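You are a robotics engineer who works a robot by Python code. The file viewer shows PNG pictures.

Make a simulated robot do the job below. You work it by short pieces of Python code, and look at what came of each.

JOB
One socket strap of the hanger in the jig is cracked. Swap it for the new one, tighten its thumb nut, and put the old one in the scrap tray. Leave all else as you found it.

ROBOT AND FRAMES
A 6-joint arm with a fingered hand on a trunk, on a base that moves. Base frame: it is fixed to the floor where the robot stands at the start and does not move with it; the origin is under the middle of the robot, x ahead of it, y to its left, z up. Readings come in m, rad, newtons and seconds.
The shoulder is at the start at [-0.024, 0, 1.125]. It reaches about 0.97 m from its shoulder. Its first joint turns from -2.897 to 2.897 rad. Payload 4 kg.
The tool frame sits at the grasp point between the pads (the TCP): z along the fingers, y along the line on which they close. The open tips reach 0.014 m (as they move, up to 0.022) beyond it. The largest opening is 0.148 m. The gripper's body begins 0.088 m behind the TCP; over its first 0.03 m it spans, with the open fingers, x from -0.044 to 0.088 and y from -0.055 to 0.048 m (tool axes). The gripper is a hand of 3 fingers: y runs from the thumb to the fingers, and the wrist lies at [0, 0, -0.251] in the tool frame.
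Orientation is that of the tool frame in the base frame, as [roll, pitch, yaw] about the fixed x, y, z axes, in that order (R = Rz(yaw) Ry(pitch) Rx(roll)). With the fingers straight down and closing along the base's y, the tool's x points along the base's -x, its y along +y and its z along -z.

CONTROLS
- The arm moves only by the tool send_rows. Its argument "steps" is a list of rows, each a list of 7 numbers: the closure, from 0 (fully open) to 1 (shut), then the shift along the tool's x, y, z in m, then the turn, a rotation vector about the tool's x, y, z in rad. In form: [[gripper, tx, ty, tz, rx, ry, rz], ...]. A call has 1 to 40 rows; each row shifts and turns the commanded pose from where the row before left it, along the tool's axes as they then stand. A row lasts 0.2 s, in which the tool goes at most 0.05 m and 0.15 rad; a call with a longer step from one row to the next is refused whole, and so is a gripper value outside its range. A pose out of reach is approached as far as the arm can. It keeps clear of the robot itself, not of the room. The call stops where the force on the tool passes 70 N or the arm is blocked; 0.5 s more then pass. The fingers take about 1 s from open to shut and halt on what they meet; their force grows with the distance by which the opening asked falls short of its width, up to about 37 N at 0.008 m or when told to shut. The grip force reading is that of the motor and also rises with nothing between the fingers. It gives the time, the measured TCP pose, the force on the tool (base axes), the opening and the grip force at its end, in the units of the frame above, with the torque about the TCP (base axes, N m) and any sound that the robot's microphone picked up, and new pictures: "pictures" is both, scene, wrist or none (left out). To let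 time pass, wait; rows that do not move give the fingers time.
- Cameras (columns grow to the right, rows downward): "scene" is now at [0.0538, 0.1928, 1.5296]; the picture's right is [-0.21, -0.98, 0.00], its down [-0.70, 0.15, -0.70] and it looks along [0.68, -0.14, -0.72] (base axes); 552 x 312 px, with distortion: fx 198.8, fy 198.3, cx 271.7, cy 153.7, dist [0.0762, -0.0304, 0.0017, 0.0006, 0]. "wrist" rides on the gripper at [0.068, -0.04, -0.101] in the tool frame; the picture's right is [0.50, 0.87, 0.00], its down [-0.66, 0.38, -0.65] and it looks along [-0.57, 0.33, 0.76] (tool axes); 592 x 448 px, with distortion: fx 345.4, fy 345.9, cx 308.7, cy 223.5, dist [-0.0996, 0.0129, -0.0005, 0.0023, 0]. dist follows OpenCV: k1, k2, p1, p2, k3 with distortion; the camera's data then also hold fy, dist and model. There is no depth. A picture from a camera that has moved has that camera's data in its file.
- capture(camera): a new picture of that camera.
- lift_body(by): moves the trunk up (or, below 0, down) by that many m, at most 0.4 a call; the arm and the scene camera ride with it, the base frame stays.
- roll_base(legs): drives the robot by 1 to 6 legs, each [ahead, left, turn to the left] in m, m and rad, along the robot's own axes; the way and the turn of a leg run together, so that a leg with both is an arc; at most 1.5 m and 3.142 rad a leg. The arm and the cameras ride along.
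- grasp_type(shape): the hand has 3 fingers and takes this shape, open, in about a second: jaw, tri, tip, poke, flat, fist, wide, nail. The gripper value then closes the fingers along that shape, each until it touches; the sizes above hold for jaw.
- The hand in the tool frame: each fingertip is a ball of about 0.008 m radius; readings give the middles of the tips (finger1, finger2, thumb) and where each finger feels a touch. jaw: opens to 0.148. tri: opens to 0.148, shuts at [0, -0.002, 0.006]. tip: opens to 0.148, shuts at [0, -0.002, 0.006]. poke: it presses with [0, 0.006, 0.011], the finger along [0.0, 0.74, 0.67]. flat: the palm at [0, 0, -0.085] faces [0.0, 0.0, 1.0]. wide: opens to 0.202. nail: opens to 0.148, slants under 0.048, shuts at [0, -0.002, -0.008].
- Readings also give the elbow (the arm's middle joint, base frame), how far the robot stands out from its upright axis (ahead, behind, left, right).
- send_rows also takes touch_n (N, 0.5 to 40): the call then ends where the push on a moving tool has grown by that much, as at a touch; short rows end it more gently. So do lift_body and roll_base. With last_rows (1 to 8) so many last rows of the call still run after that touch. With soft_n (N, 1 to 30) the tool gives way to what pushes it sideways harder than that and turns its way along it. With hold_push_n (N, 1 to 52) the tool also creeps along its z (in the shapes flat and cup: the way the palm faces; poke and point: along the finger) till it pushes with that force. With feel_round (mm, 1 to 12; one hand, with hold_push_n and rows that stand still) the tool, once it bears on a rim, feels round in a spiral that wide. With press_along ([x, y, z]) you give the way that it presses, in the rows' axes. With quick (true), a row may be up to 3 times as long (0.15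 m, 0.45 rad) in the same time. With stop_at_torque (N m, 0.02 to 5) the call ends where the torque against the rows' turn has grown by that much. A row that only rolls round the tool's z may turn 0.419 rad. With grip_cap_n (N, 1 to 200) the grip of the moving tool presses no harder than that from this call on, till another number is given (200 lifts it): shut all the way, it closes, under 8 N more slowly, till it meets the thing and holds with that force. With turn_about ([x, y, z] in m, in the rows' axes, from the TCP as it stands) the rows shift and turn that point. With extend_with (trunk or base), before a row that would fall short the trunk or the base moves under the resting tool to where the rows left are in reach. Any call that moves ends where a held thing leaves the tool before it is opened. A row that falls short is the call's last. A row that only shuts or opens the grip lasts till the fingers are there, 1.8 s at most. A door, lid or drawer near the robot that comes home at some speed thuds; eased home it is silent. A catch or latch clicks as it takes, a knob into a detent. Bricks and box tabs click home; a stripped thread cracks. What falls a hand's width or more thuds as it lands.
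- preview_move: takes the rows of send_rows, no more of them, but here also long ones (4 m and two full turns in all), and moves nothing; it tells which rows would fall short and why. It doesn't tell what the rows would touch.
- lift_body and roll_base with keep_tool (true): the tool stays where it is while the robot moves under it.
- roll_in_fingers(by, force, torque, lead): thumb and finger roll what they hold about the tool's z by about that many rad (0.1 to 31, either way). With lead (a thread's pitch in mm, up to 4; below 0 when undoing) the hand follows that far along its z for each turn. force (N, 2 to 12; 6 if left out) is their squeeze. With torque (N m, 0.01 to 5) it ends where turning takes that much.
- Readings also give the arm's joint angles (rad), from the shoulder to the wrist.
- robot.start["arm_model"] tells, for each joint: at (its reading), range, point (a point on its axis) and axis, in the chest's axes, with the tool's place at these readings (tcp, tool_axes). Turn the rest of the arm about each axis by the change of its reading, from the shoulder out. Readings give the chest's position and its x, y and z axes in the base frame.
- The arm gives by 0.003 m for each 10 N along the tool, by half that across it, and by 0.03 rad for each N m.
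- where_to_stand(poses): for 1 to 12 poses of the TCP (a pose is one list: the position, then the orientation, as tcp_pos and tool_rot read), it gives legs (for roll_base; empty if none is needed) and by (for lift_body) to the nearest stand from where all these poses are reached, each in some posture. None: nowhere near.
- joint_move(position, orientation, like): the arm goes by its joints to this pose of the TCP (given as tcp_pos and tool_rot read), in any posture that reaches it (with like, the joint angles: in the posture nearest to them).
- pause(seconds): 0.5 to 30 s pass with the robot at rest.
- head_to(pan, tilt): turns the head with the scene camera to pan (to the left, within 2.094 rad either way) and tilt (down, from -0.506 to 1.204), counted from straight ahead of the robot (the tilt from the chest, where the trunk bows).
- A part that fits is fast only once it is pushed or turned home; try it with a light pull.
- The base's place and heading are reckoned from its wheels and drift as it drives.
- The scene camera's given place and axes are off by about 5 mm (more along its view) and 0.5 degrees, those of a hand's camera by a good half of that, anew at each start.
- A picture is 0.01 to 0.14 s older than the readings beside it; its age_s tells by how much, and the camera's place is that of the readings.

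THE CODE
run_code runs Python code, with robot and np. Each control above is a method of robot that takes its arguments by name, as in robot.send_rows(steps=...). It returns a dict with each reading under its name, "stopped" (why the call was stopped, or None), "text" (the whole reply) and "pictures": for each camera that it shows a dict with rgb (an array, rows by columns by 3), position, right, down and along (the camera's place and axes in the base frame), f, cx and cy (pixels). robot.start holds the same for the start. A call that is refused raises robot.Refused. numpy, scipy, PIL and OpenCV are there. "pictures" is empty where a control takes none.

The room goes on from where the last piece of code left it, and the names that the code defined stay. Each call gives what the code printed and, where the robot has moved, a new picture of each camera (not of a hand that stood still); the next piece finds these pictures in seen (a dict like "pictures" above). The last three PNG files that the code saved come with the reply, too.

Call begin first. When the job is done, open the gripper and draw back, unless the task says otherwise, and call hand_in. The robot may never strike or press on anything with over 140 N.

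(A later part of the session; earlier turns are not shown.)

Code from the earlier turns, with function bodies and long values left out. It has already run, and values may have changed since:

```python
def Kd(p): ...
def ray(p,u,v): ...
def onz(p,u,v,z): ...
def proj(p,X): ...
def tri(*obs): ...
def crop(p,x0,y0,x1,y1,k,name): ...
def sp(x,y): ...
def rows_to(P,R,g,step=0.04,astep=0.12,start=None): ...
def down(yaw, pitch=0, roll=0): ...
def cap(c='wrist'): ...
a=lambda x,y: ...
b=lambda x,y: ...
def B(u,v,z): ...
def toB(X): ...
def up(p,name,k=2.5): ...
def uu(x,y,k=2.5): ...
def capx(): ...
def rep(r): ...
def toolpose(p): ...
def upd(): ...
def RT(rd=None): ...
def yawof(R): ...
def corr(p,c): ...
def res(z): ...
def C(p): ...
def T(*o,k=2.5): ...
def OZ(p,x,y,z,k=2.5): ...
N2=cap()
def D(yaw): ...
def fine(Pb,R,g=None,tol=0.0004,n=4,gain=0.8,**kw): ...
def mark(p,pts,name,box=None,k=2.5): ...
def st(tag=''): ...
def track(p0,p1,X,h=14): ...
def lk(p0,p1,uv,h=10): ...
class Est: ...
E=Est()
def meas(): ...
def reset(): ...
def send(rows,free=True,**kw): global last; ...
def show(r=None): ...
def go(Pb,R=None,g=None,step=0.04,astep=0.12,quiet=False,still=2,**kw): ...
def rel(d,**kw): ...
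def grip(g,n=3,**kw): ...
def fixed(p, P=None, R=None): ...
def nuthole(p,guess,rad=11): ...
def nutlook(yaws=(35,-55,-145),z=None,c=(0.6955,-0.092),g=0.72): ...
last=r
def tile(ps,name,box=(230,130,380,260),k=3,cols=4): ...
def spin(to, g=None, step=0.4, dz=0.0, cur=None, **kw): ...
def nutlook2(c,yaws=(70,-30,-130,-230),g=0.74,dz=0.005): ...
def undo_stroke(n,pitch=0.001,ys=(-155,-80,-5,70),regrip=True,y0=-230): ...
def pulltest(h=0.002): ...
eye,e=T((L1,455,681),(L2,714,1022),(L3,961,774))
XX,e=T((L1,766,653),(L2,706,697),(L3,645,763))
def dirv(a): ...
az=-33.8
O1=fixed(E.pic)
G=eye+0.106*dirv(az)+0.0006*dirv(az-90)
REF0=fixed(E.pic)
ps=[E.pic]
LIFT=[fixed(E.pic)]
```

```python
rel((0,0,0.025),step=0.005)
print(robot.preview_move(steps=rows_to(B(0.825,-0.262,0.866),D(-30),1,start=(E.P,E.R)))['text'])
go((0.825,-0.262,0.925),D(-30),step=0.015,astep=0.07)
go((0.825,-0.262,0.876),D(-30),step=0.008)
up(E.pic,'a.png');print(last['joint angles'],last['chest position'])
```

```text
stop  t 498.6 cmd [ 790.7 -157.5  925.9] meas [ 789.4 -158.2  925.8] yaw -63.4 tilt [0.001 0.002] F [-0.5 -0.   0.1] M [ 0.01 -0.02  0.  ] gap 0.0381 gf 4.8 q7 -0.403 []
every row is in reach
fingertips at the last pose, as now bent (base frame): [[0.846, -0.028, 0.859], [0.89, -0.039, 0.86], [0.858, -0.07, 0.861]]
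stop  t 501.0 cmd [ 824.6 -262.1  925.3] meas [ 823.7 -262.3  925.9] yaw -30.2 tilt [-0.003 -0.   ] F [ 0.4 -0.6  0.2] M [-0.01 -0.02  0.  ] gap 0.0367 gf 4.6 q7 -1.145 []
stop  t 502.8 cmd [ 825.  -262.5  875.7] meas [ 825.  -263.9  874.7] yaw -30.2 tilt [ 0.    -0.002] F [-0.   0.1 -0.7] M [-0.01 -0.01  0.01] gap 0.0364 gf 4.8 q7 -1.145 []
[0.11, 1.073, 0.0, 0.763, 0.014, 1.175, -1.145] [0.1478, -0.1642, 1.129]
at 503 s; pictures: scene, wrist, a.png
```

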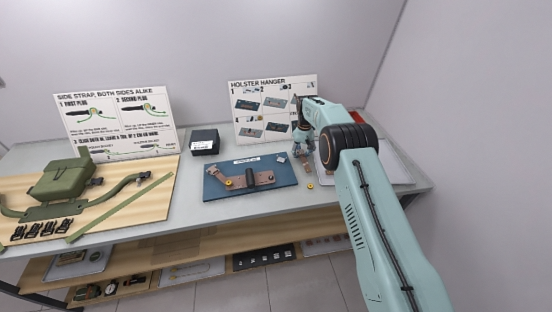

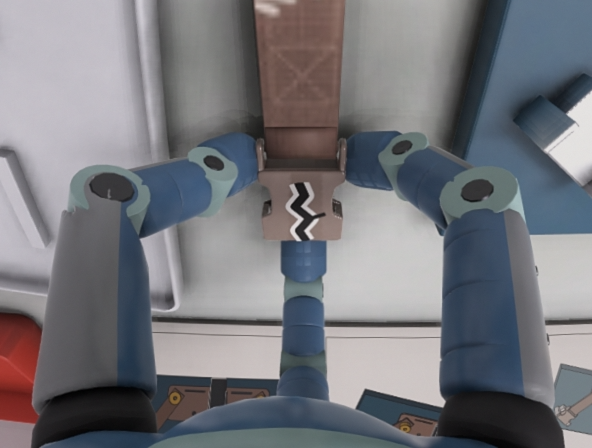

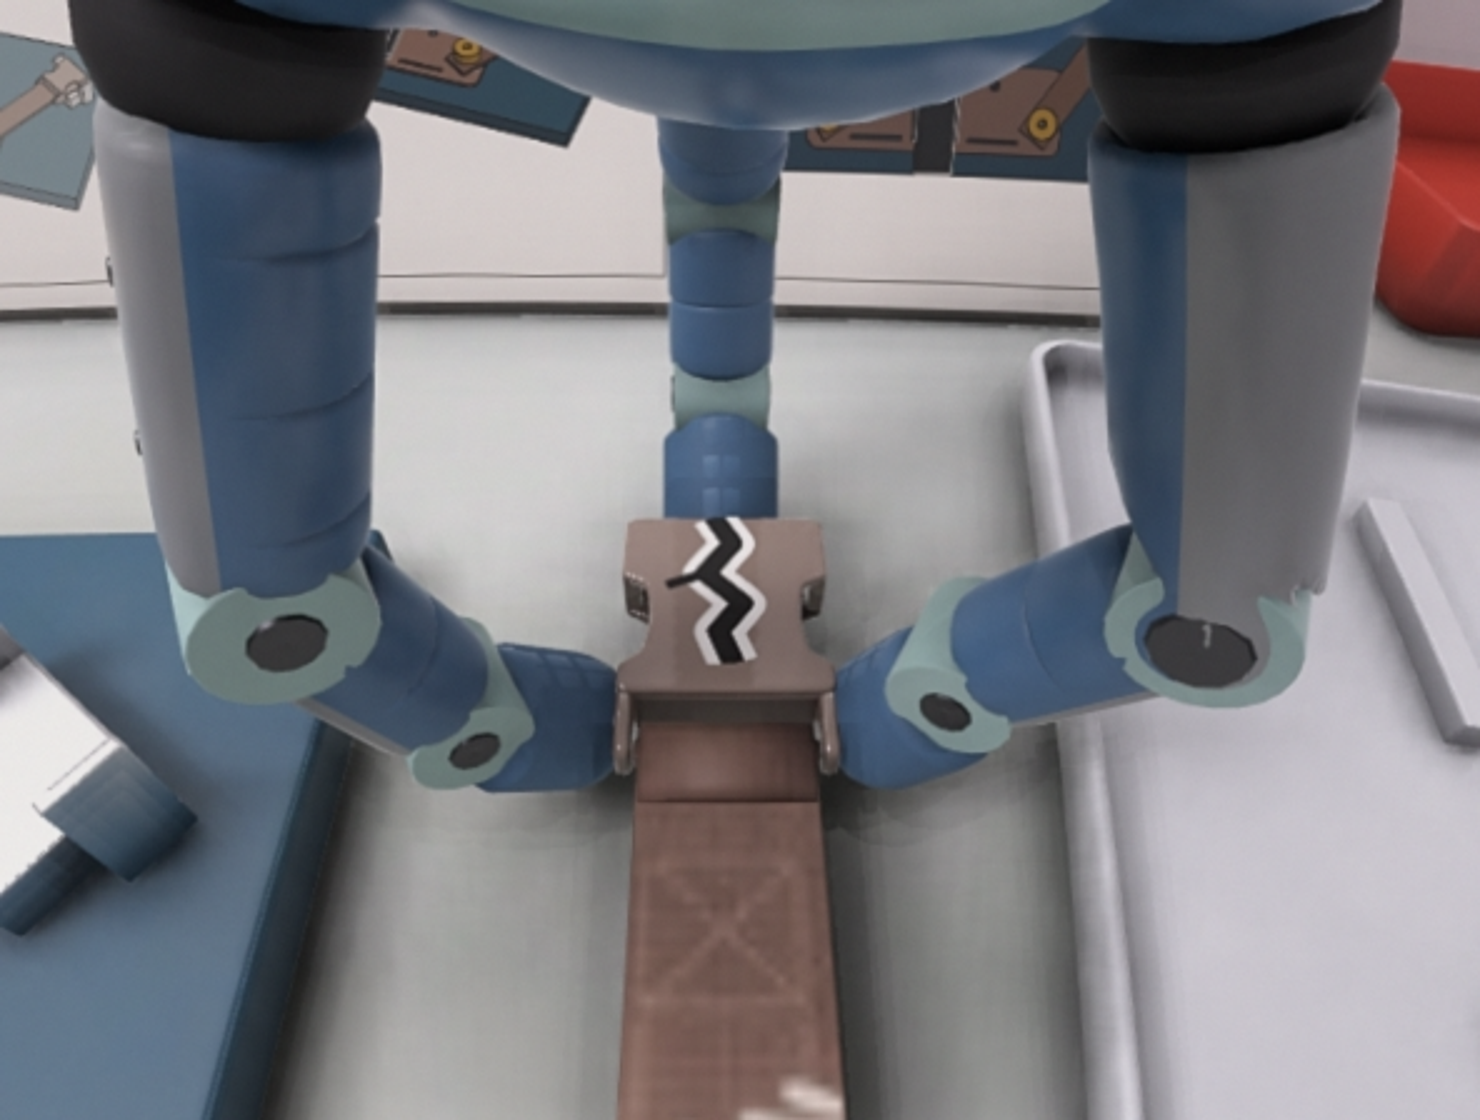

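```python
r=go((0.825,-0.262,0.862),step=0.001,touch_n=1.5,still=0)
grip(0.68,n=3,free=False);up(E.pic,'a.png');OLD0=fixed(E.pic)
rel((0,0,0.05),step=0.008)
go((0.735,-0.14,0.915),D(20),0.3);M1=fixed(E.pic);up(M1,'b.png')
go((0.74,-0.125,0.925),D(-65),0.3);M2=fixed(E.pic);up(M2,'c.png')
```

```text
stop stopped in row 13: the force on the tool changed by as much as was ask t 505.9 cmd [ 824.6 -263.4  865.3] meas [ 824.6 -263.4  865.3] yaw -30.1 tilt [ 0.    -0.002] F [0.8 1.  0.1] M [0.01 0.03 0.05] gap 0.0371 gf 3.6 q7 -1.145 []
stop  t 507.3 cmd [ 824.6 -263.4  865.3] meas [ 824.5 -263.4  865.5] yaw -30.1 tilt [-0.    -0.002] F [ 0.2 -0.   0.3] M [ 0.04  0.03 -0.02] gap 0.045 gf 0.1 q7 -1.145 []
stop  t 509.2 cmd [ 825.4 -262.6  915.2] meas [ 826.2 -261.9  915. ] yaw -30.2 tilt [-0.001 -0.002] F [-0.1 -0.3 -0.2] M [-0.02 -0.04 -0.03] gap 0.0463 gf 0.2 q7 -1.143 []
stop  t 511.3 cmd [ 734.5 -139.8  914.9] meas [ 733.6 -139.3  914.7] yaw 20.4 tilt [ 0.003 -0.007] F [-0.2  0.3  0.1] M [ 0.    0.01 -0.01] gap 0.1016 gf 0.1 q7 -1.817 []
stop  t 514.4 cmd [ 740.3 -125.4  924.6] meas [ 740.8 -126.3  923.8] yaw -65.0 tilt [-0.003  0.002] F [0.2 0.2 0.3] M [ 0.01 -0.03  0.01] gap 0.1016 gf 0.1 q7 -0.312 []
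at 514 s; pictures: scene, wrist, a.png, b.png, c.png
```

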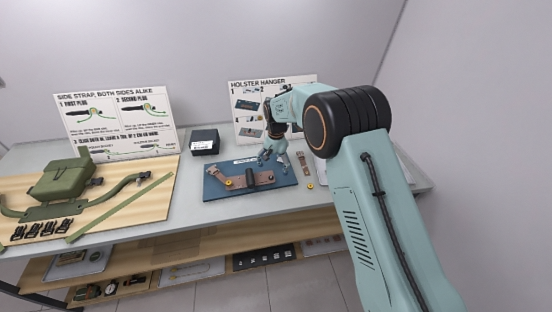

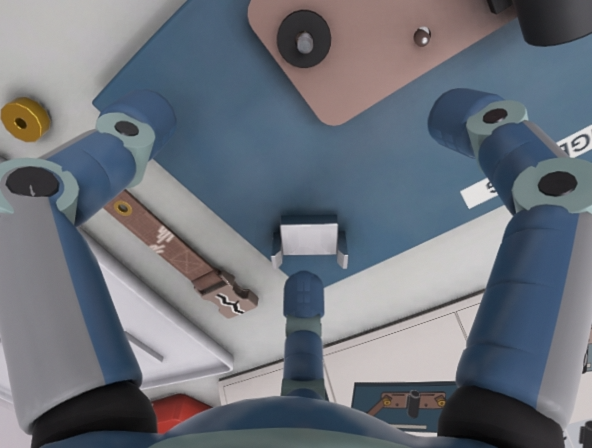

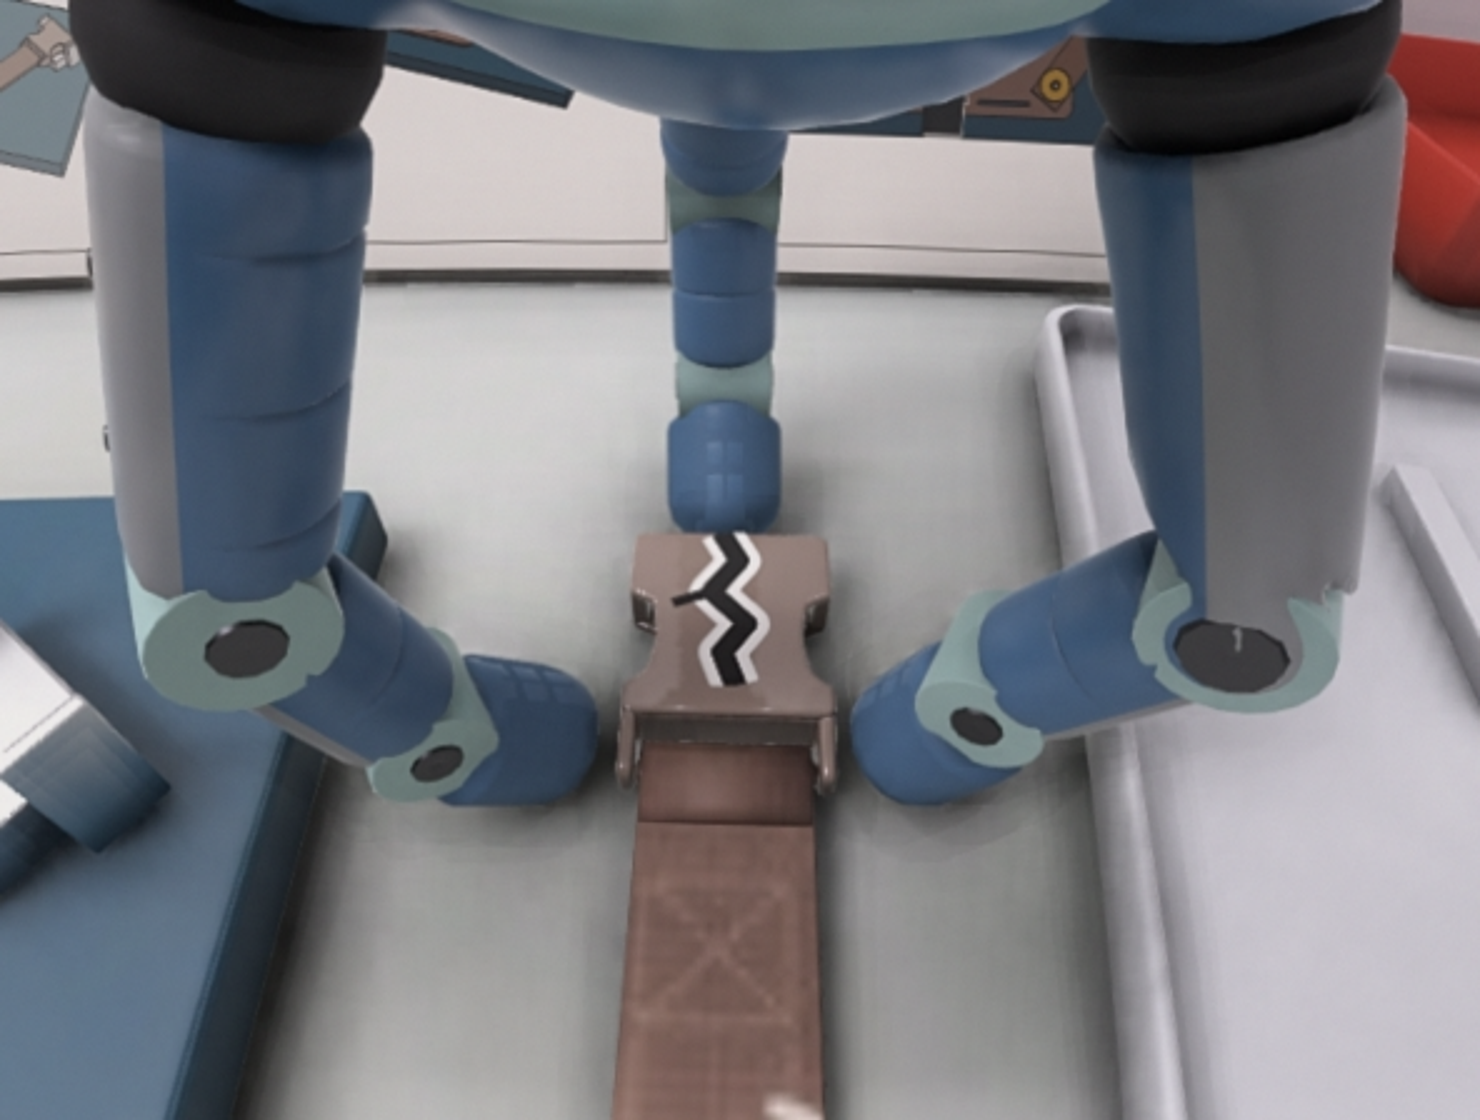

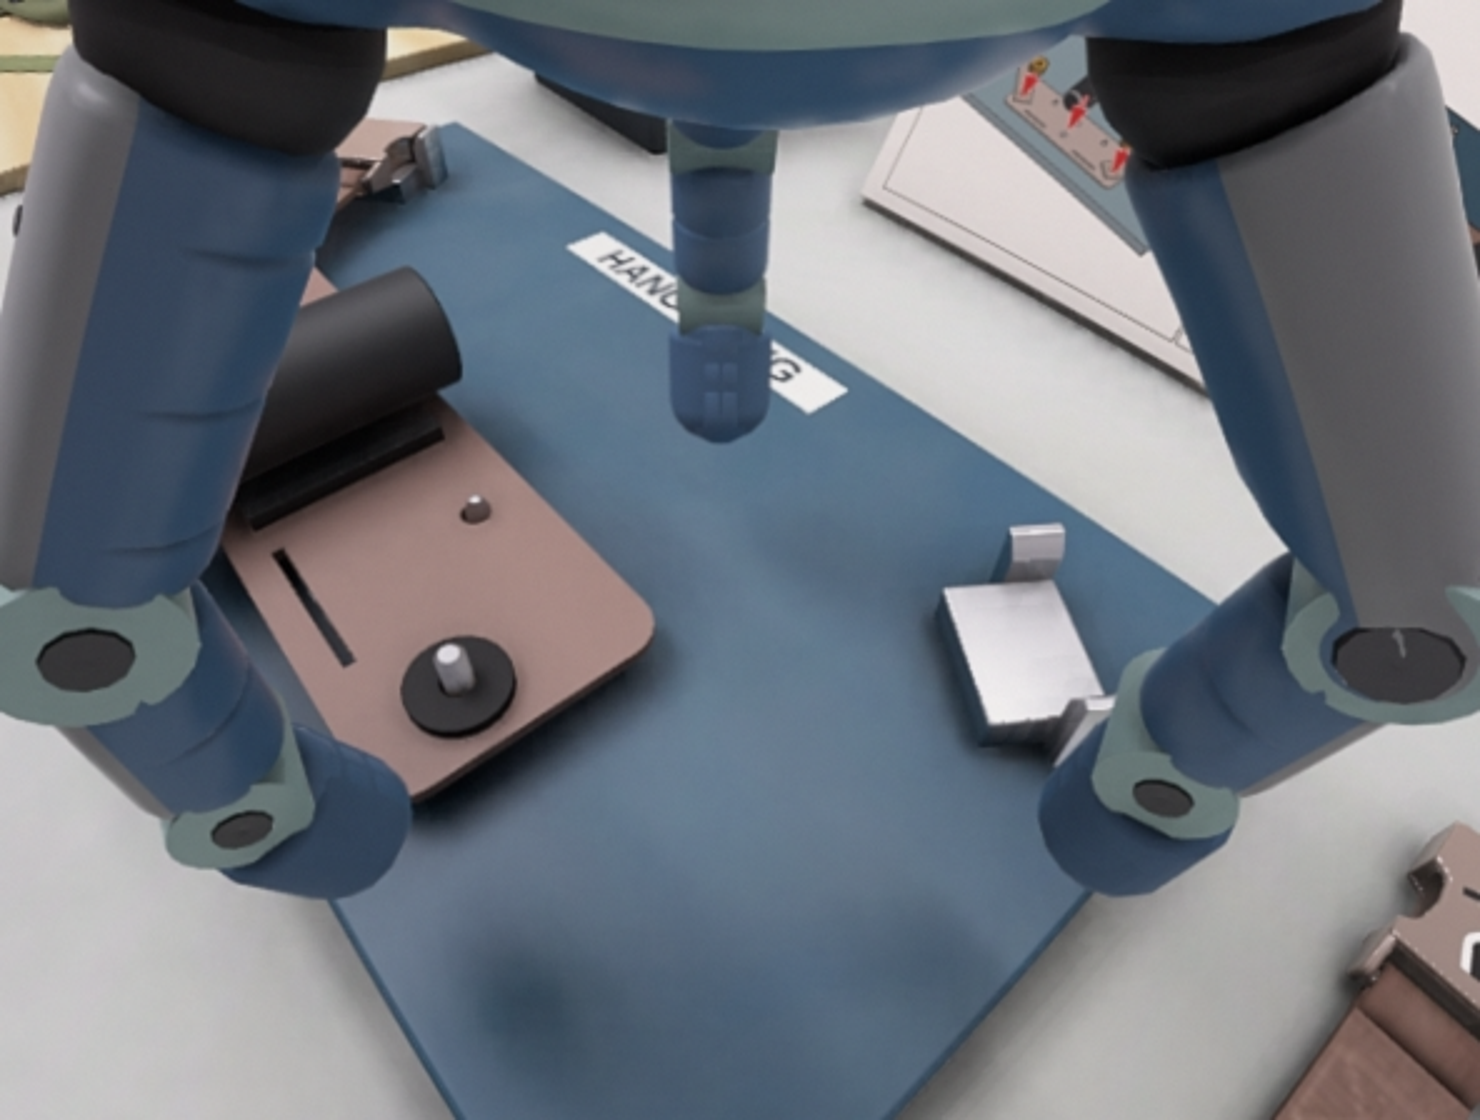

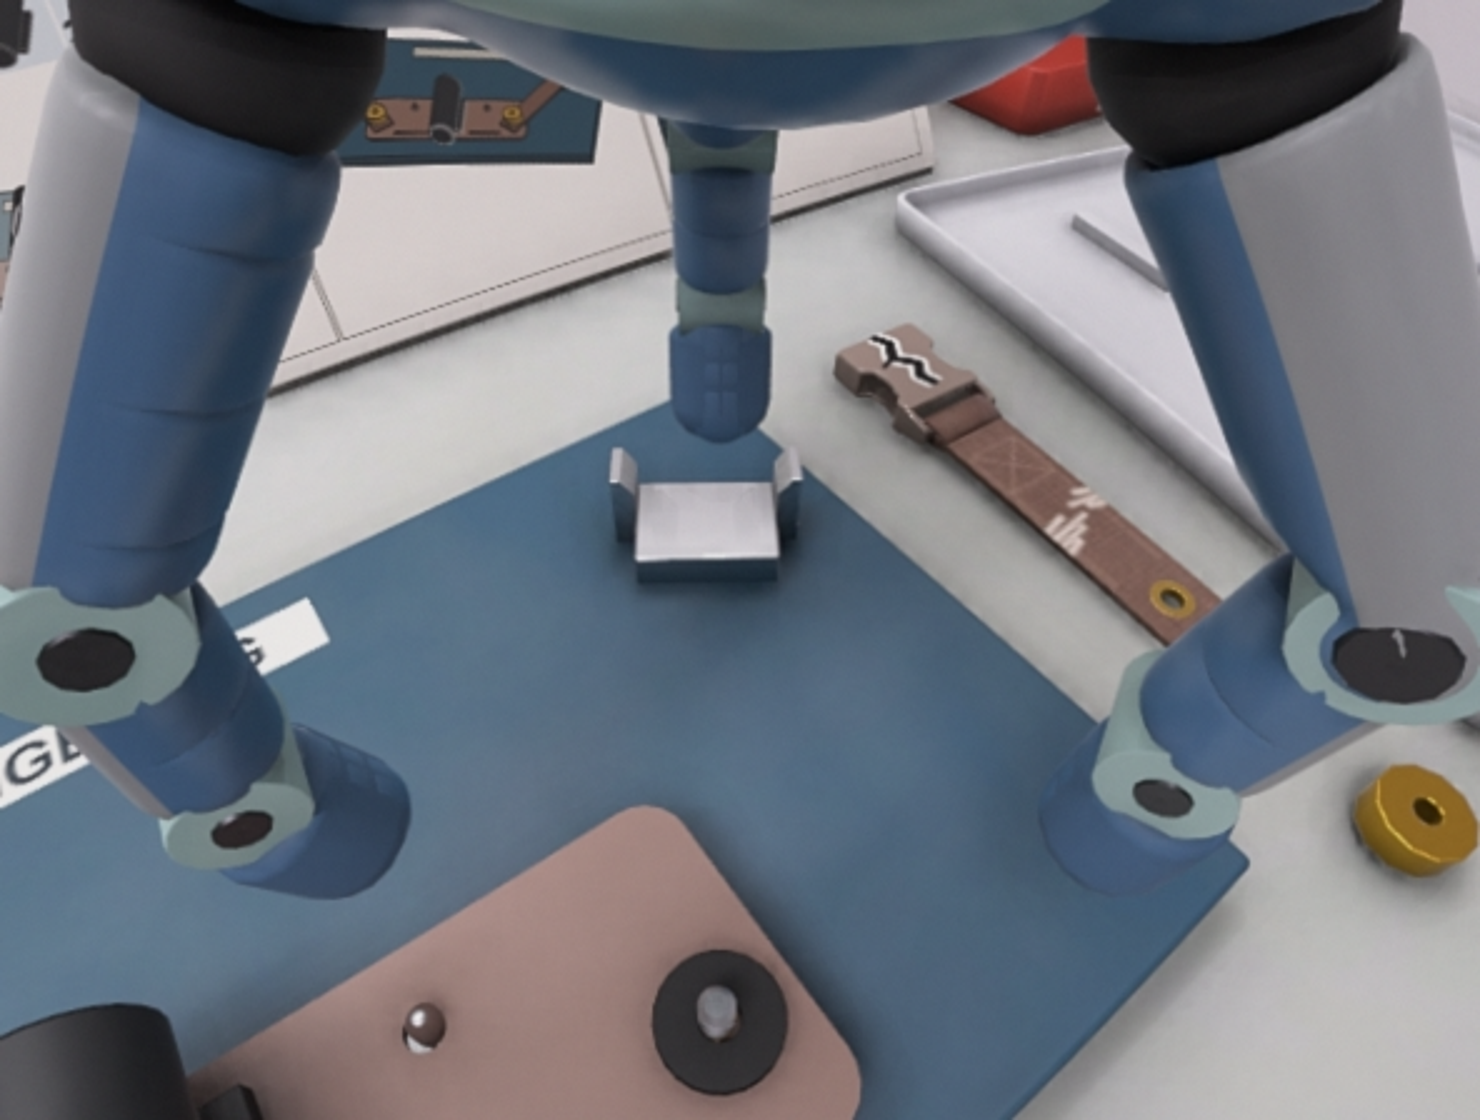

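```python
print('stud',T((M1,449,653),(M2,717,1004)),'pin',T((M1,474,499),(M2,421,1016)))
print('ped',T((M1,944,588),(M2,636,559)),T((M1,989,725),(M2,779,557)),T((M1,1053,581),(M2,640,483)))
print('rib',OZ(N2,757,385,0.856),OZ(N2,836,390,0.856))
eyeN=np.array([0.6949,-0.3504,0.8651]);azN=-99.8
G=eyeN+0.106*dirv(azN)
go((0.72,-0.25,0.94),D(-90),0.62,quiet=True)
go((G[0],G[1],0.93),D(azN-30),0.62,quiet=True)
go((G[0],G[1],0.8955),D(azN-30),0.62,step=0.008)
O2=fixed(E.pic)
mark(O2,[B(*(eyeN+0.1257*dirv(azN)+[0,0,0.0045])),B(*(eyeN+0.0765*dirv(azN)+0.01225*dirv(azN+90))),B(*(eyeN+0.0765*dirv(azN)-0.01225*dirv(azN+90))),B(*(eyeN+0.0604*dirv(azN)))],'a.png')
```

```text
stud (array([ 0.7033, -0.0986,  0.8879]), array([0.7, 0.7])) pin (array([ 0.7298, -0.0591,  0.8812]), array([0.5, 0.5]))
ped (array([ 0.7974, -0.1421,  0.8744]), array([0.5, 0.5])) (array([ 0.7779, -0.1702,  0.8745]), array([0.4, 0.4])) (array([ 0.8184, -0.1566,  0.8744]), array([0.1, 0.1]))
rib [ 0.6759 -0.5276  0.856 ] [ 0.6525 -0.5252  0.856 ]
stop  t 519.4 cmd [ 677.  -454.5  895.7] meas [ 677.5 -453.6  896.2] yaw -129.9 tilt [-0.     0.001] F [ 0.6 -0.3 -0.4] M [ 0.02 -0.01  0.01] gap 0.054 gf 0.0 q7 0.202 []
at 519 s; pictures: scene, wrist, a.png
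```

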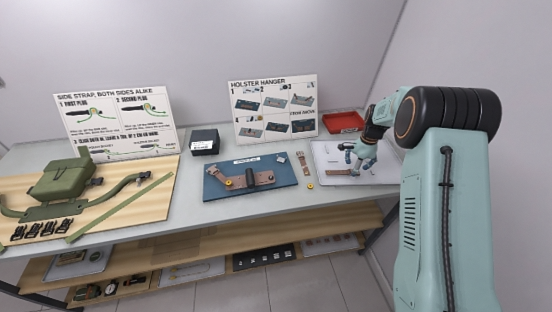

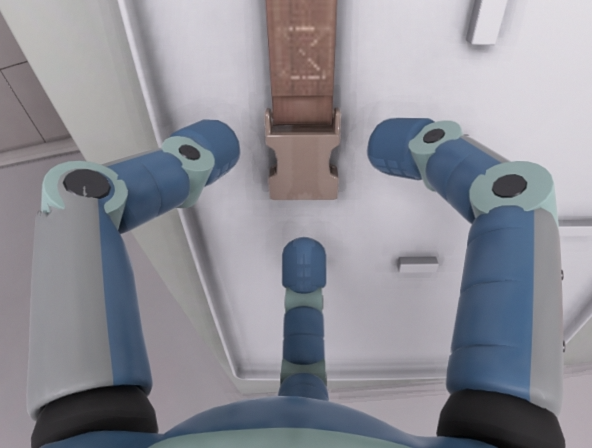

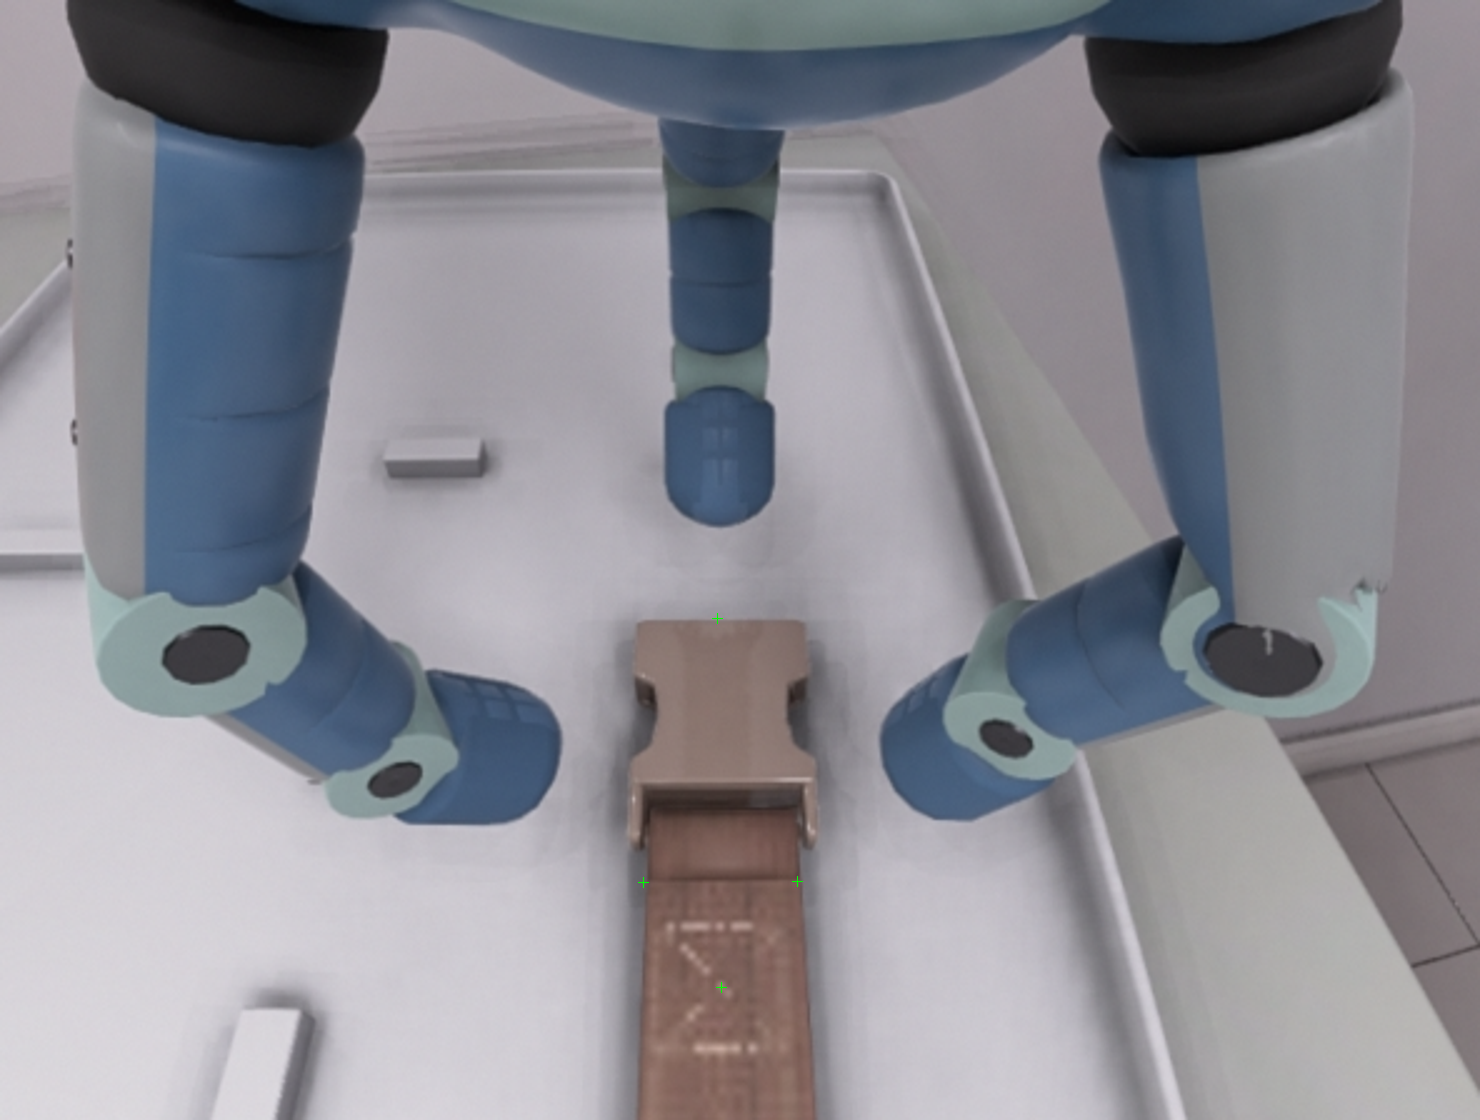

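```python
G=eyeN+0.106*dirv(azN)+0.0004*dirv(azN-90)
go((G[0],G[1],0.878),D(azN-30),0.62,step=0.005,quiet=True)
go((G[0],G[1],0.8688),D(azN-30),0.62,step=0.001,touch_n=2);print(last.get('touch'))
NEW0=fixed(E.pic);ps=[REF0,E.pic]
tile(ps,'a.png',box=(170,0,440,320),k=3,cols=2)
```

```text
stop  t 523.3 cmd [ 676.4 -454.7  868.9] meas [ 676.4 -454.1  869.2] yaw -129.8 tilt [0.002 0.001] F [0.2 0.5 1.1] M [-0.03  0.03  0.01] gap 0.054 gf 0.2 q7 0.201 []
[None, [-0.0304, 0.0167, 0.0148], None]
at 523 s; pictures: scene, wrist, a.png
```

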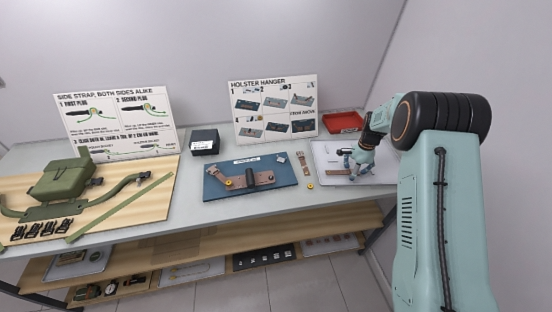

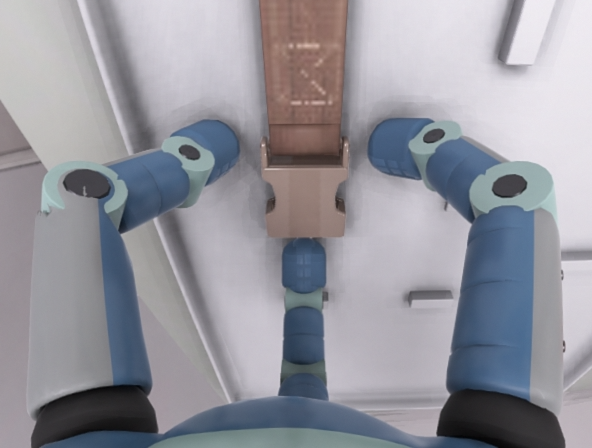

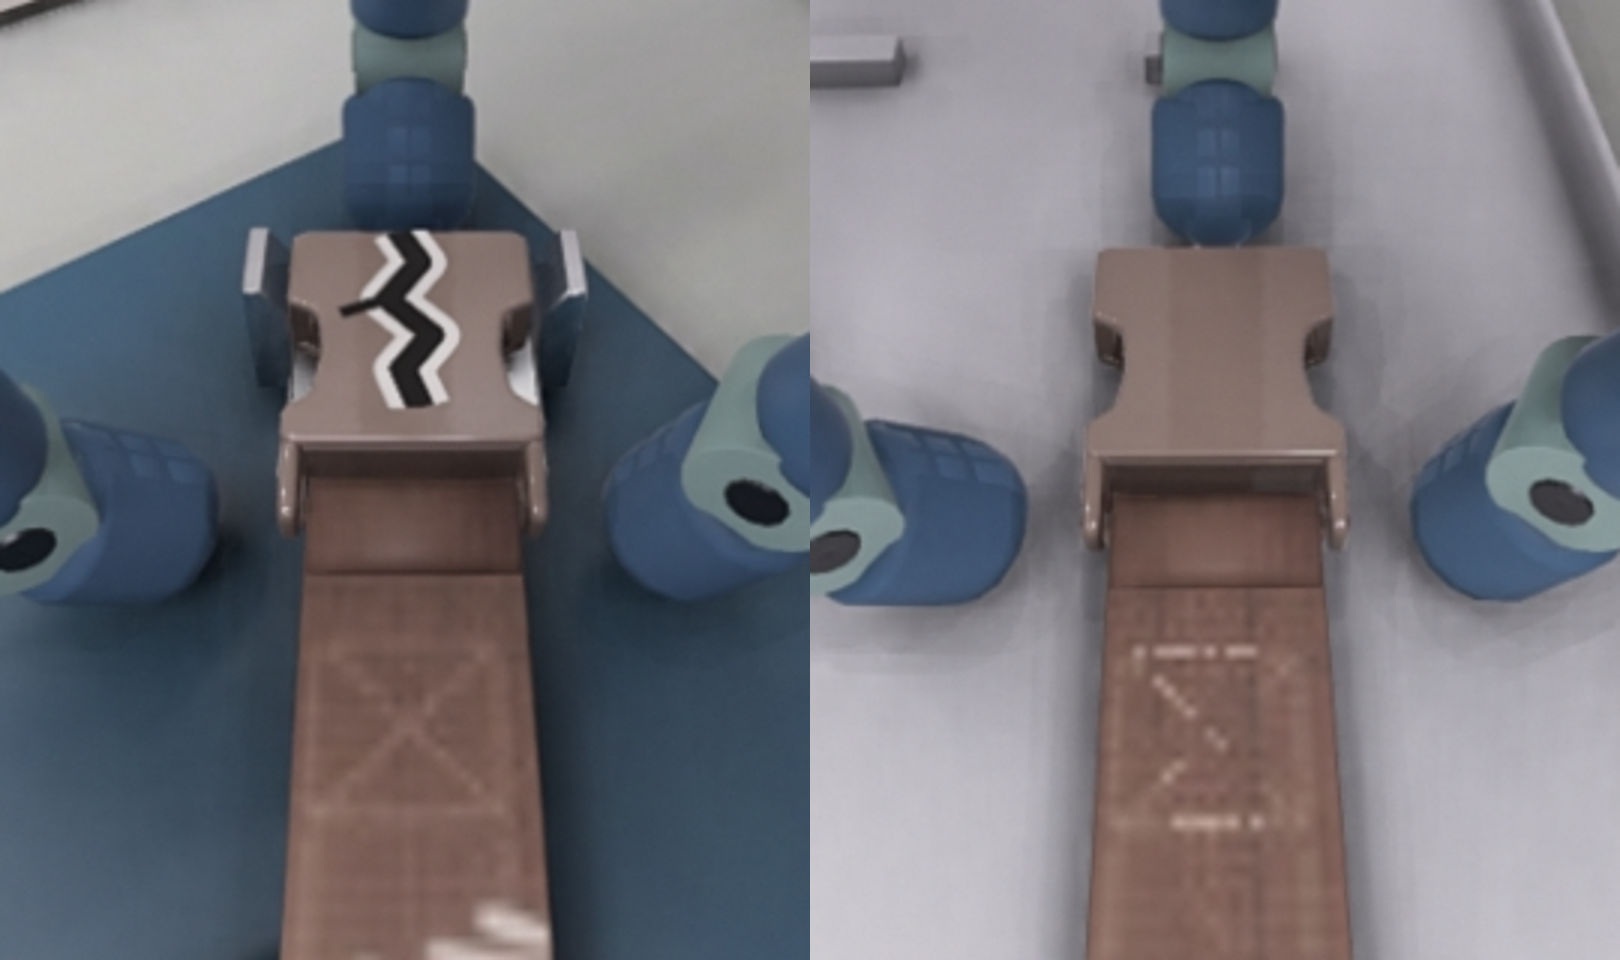

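```python
rel((0,0,0.0004))
ps=[E.pic]
grip(1.0,n=1,grip_cap_n=5,free=False);print(last['fingertips'],last.get('touch'));ps.append(E.pic)
grip(1.0,n=4,free=False);print(last['fingertips'],last.get('touch'));ps.append(E.pic)
tile(ps,'a.png',box=(170,0,440,320),k=2.2,cols=3)
```

```text
stop  t 524.0 cmd [ 676.4 -454.7  869.3] meas [ 676.1 -454.5  869.1] yaw -129.8 tilt [0.003 0.002] F [ 0.  -0.5  0.6] M [-0.01 -0.02  0.02] gap 0.054 gf 0.2 q7 0.199 []
stop  t 525.5 cmd [ 676.4 -454.7  869.3] meas [ 676.2 -454.5  869.1] yaw -129.8 tilt [0.003 0.002] F [ 0.1 -0.   0.4] M [-0.03 -0.02  0.02] gap 0.0342 gf 5.3 q7 0.199 []
[[0.0233, 0.0151, 0.0052], [-0.0205, 0.0123, 0.006], [-0.0002, -0.0241, 0.0055]] [[0.0205, 0.0082, 0.0048], [-0.017, 0.0104, 0.0052], [0.0028, -0.0177, 0.006]]
stop  t 526.4 cmd [ 676.4 -454.7  869.3] meas [ 676.2 -454.5  869.1] yaw -129.8 tilt [0.003 0.003] F [-0.3 -0.3 -0.2] M [ 0.01 -0.   -0.01] gap 0.0337 gf 4.3 q7 0.197 []
[[0.023, 0.0137, 0.0058], [-0.0205, 0.0123, 0.006], [-0.0002, -0.0241, 0.0055]] [[0.02, 0.0085, 0.0035], [-0.0174, 0.0101, 0.0052], [0.0025, -0.0176, 0.0059]]
at 526 s; pictures: scene, wrist, a.png
```

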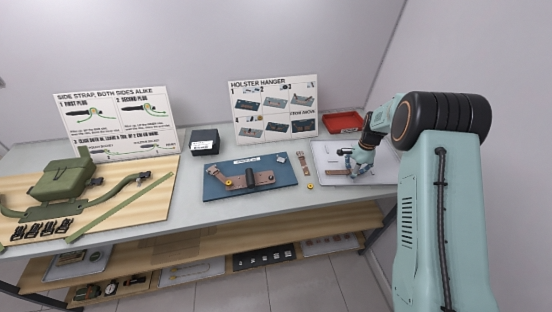

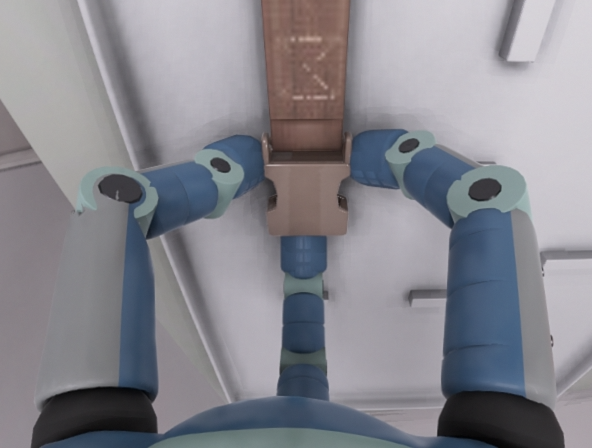

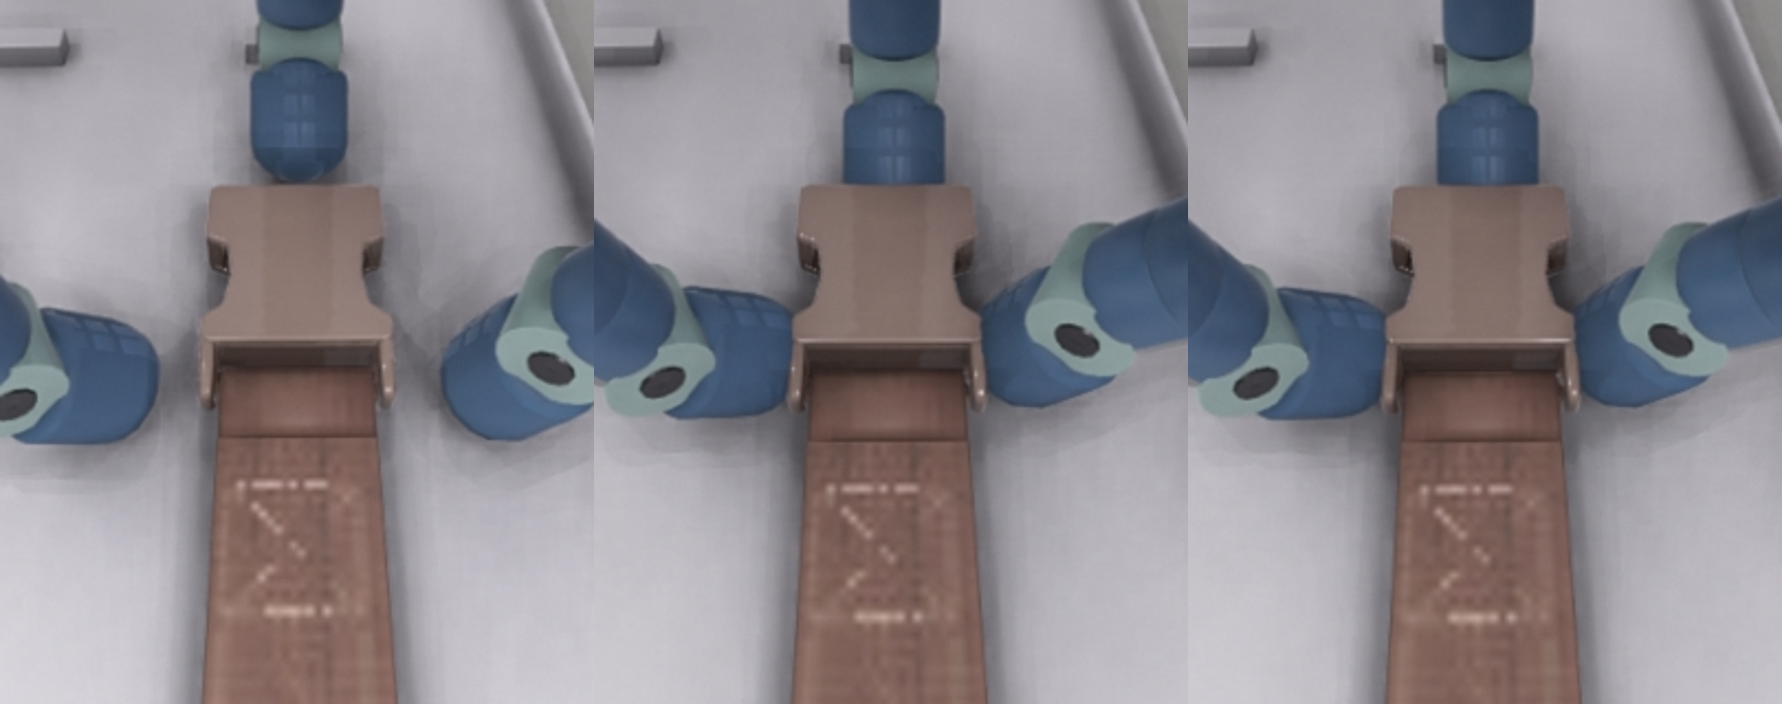

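```python
ps=[E.pic]
rel((0,0,0.006),step=0.001);ps.append(E.pic)
rel((0,0,0.02),step=0.004);ps.append(E.pic)
print(last['fingertips'],last.get('touch'))
tile(ps,'a.png',box=(170,0,440,320),k=2.2,cols=3)
crop(cap('scene'),300,130,400,200,10,'b.png')
```

```text
stop  t 528.3 cmd [ 676.5 -454.6  875.4] meas [ 677.  -454.2  876.4] yaw -129.9 tilt [ 0.001 -0.001] F [-0.2 -0.1 -0.1] M [-0.05  0.01  0.02] gap 0.0337 gf 4.5 q7 0.201 []
stop  t 530.0 cmd [ 676.6 -454.6  895.7] meas [ 677.2 -454.7  897.3] yaw -129.9 tilt [0.002 0.002] F [-0.   0.4  0. ] M [ 0.01  0.03 -0.04] gap 0.0344 gf 5.0 q7 0.201 []
[[0.0238, 0.013, 0.006], [-0.0212, 0.0125, 0.0047], [-0.0002, -0.0241, 0.0055]] [[0.0203, 0.0079, 0.0054], [-0.0163, 0.0098, 0.0043], [0.0027, -0.0187, 0.0057]]
at 530 s; pictures: scene, wrist, a.png, b.png
```

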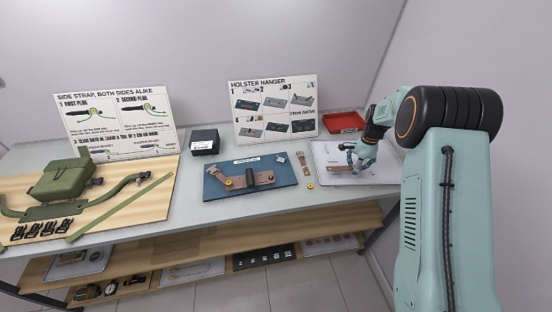

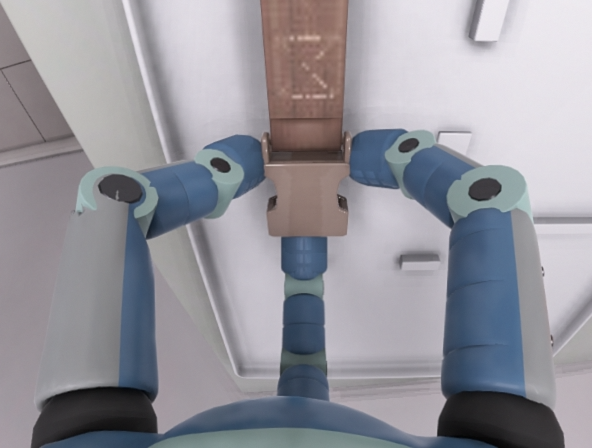

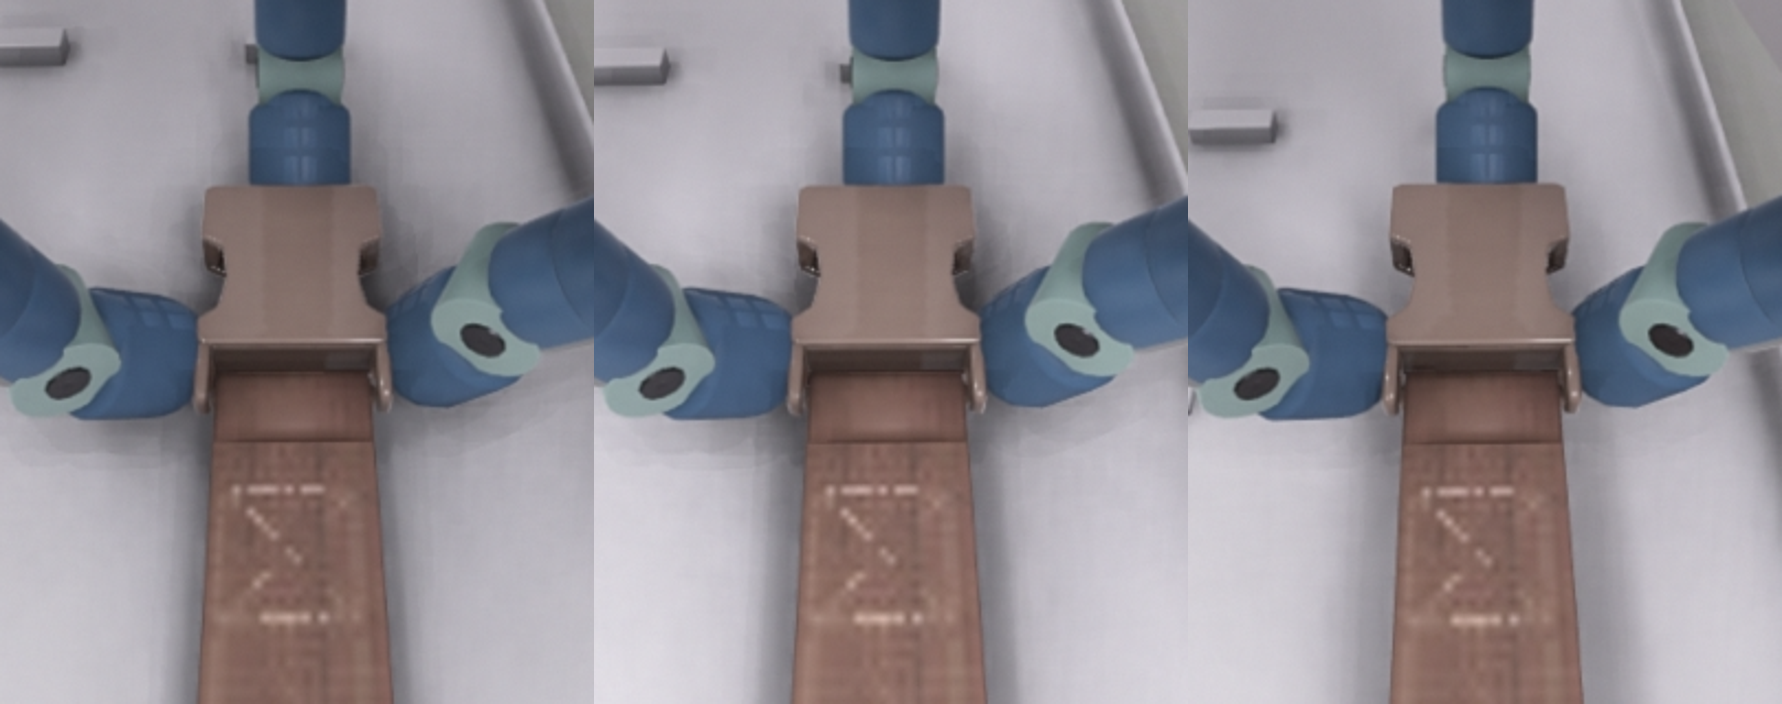

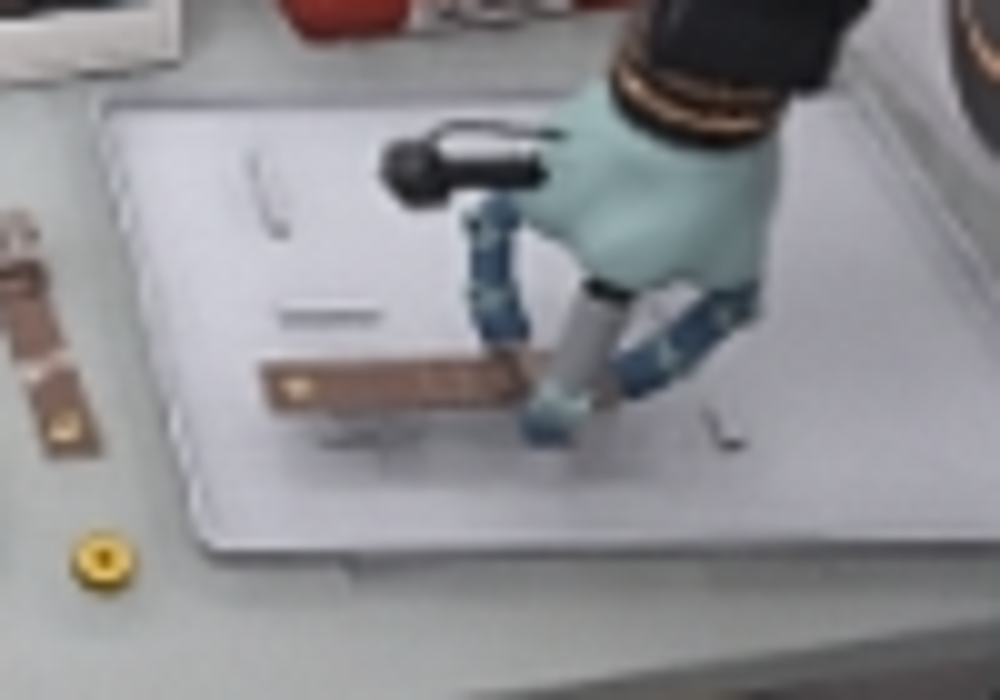

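```python
rel((0,0,0.035),step=0.008,quiet=True)
G=eye+0.108*dirv(az)+0.0006*dirv(az-90)
go((0.76,-0.25,0.935),D(-90),step=0.015,astep=0.06,quiet=True)
go((G[0],G[1],0.93),D(az-30),step=0.015,astep=0.06,quiet=True)
go((G[0],G[1],0.905),D(az-30),step=0.005)
H1=fixed(E.pic)
tile([LIFT[-1],H1],'a.png',box=(170,0,440,320),k=3.3,cols=2)
print(last['fingertips'],last.get('touch'))
```

```text
stop  t 539.0 cmd [ 792.2 -159.1  905. ] meas [ 791.5 -160.4  904.8] yaw -63.9 tilt [ 0.001 -0.002] F [-0.3 -0.1 -0.2] M [-0.01  0.    0.02] gap 0.0338 gf 4.7 q7 -0.396 []
[[0.0229, 0.0142, 0.0055], [-0.0207, 0.0129, 0.006], [0.0003, -0.0226, 0.0056]] [[0.0201, 0.009, 0.0051], [-0.0168, 0.01, 0.0057], [0.0028, -0.0175, 0.0057]]
at 539 s; pictures: scene, wrist, a.png
```

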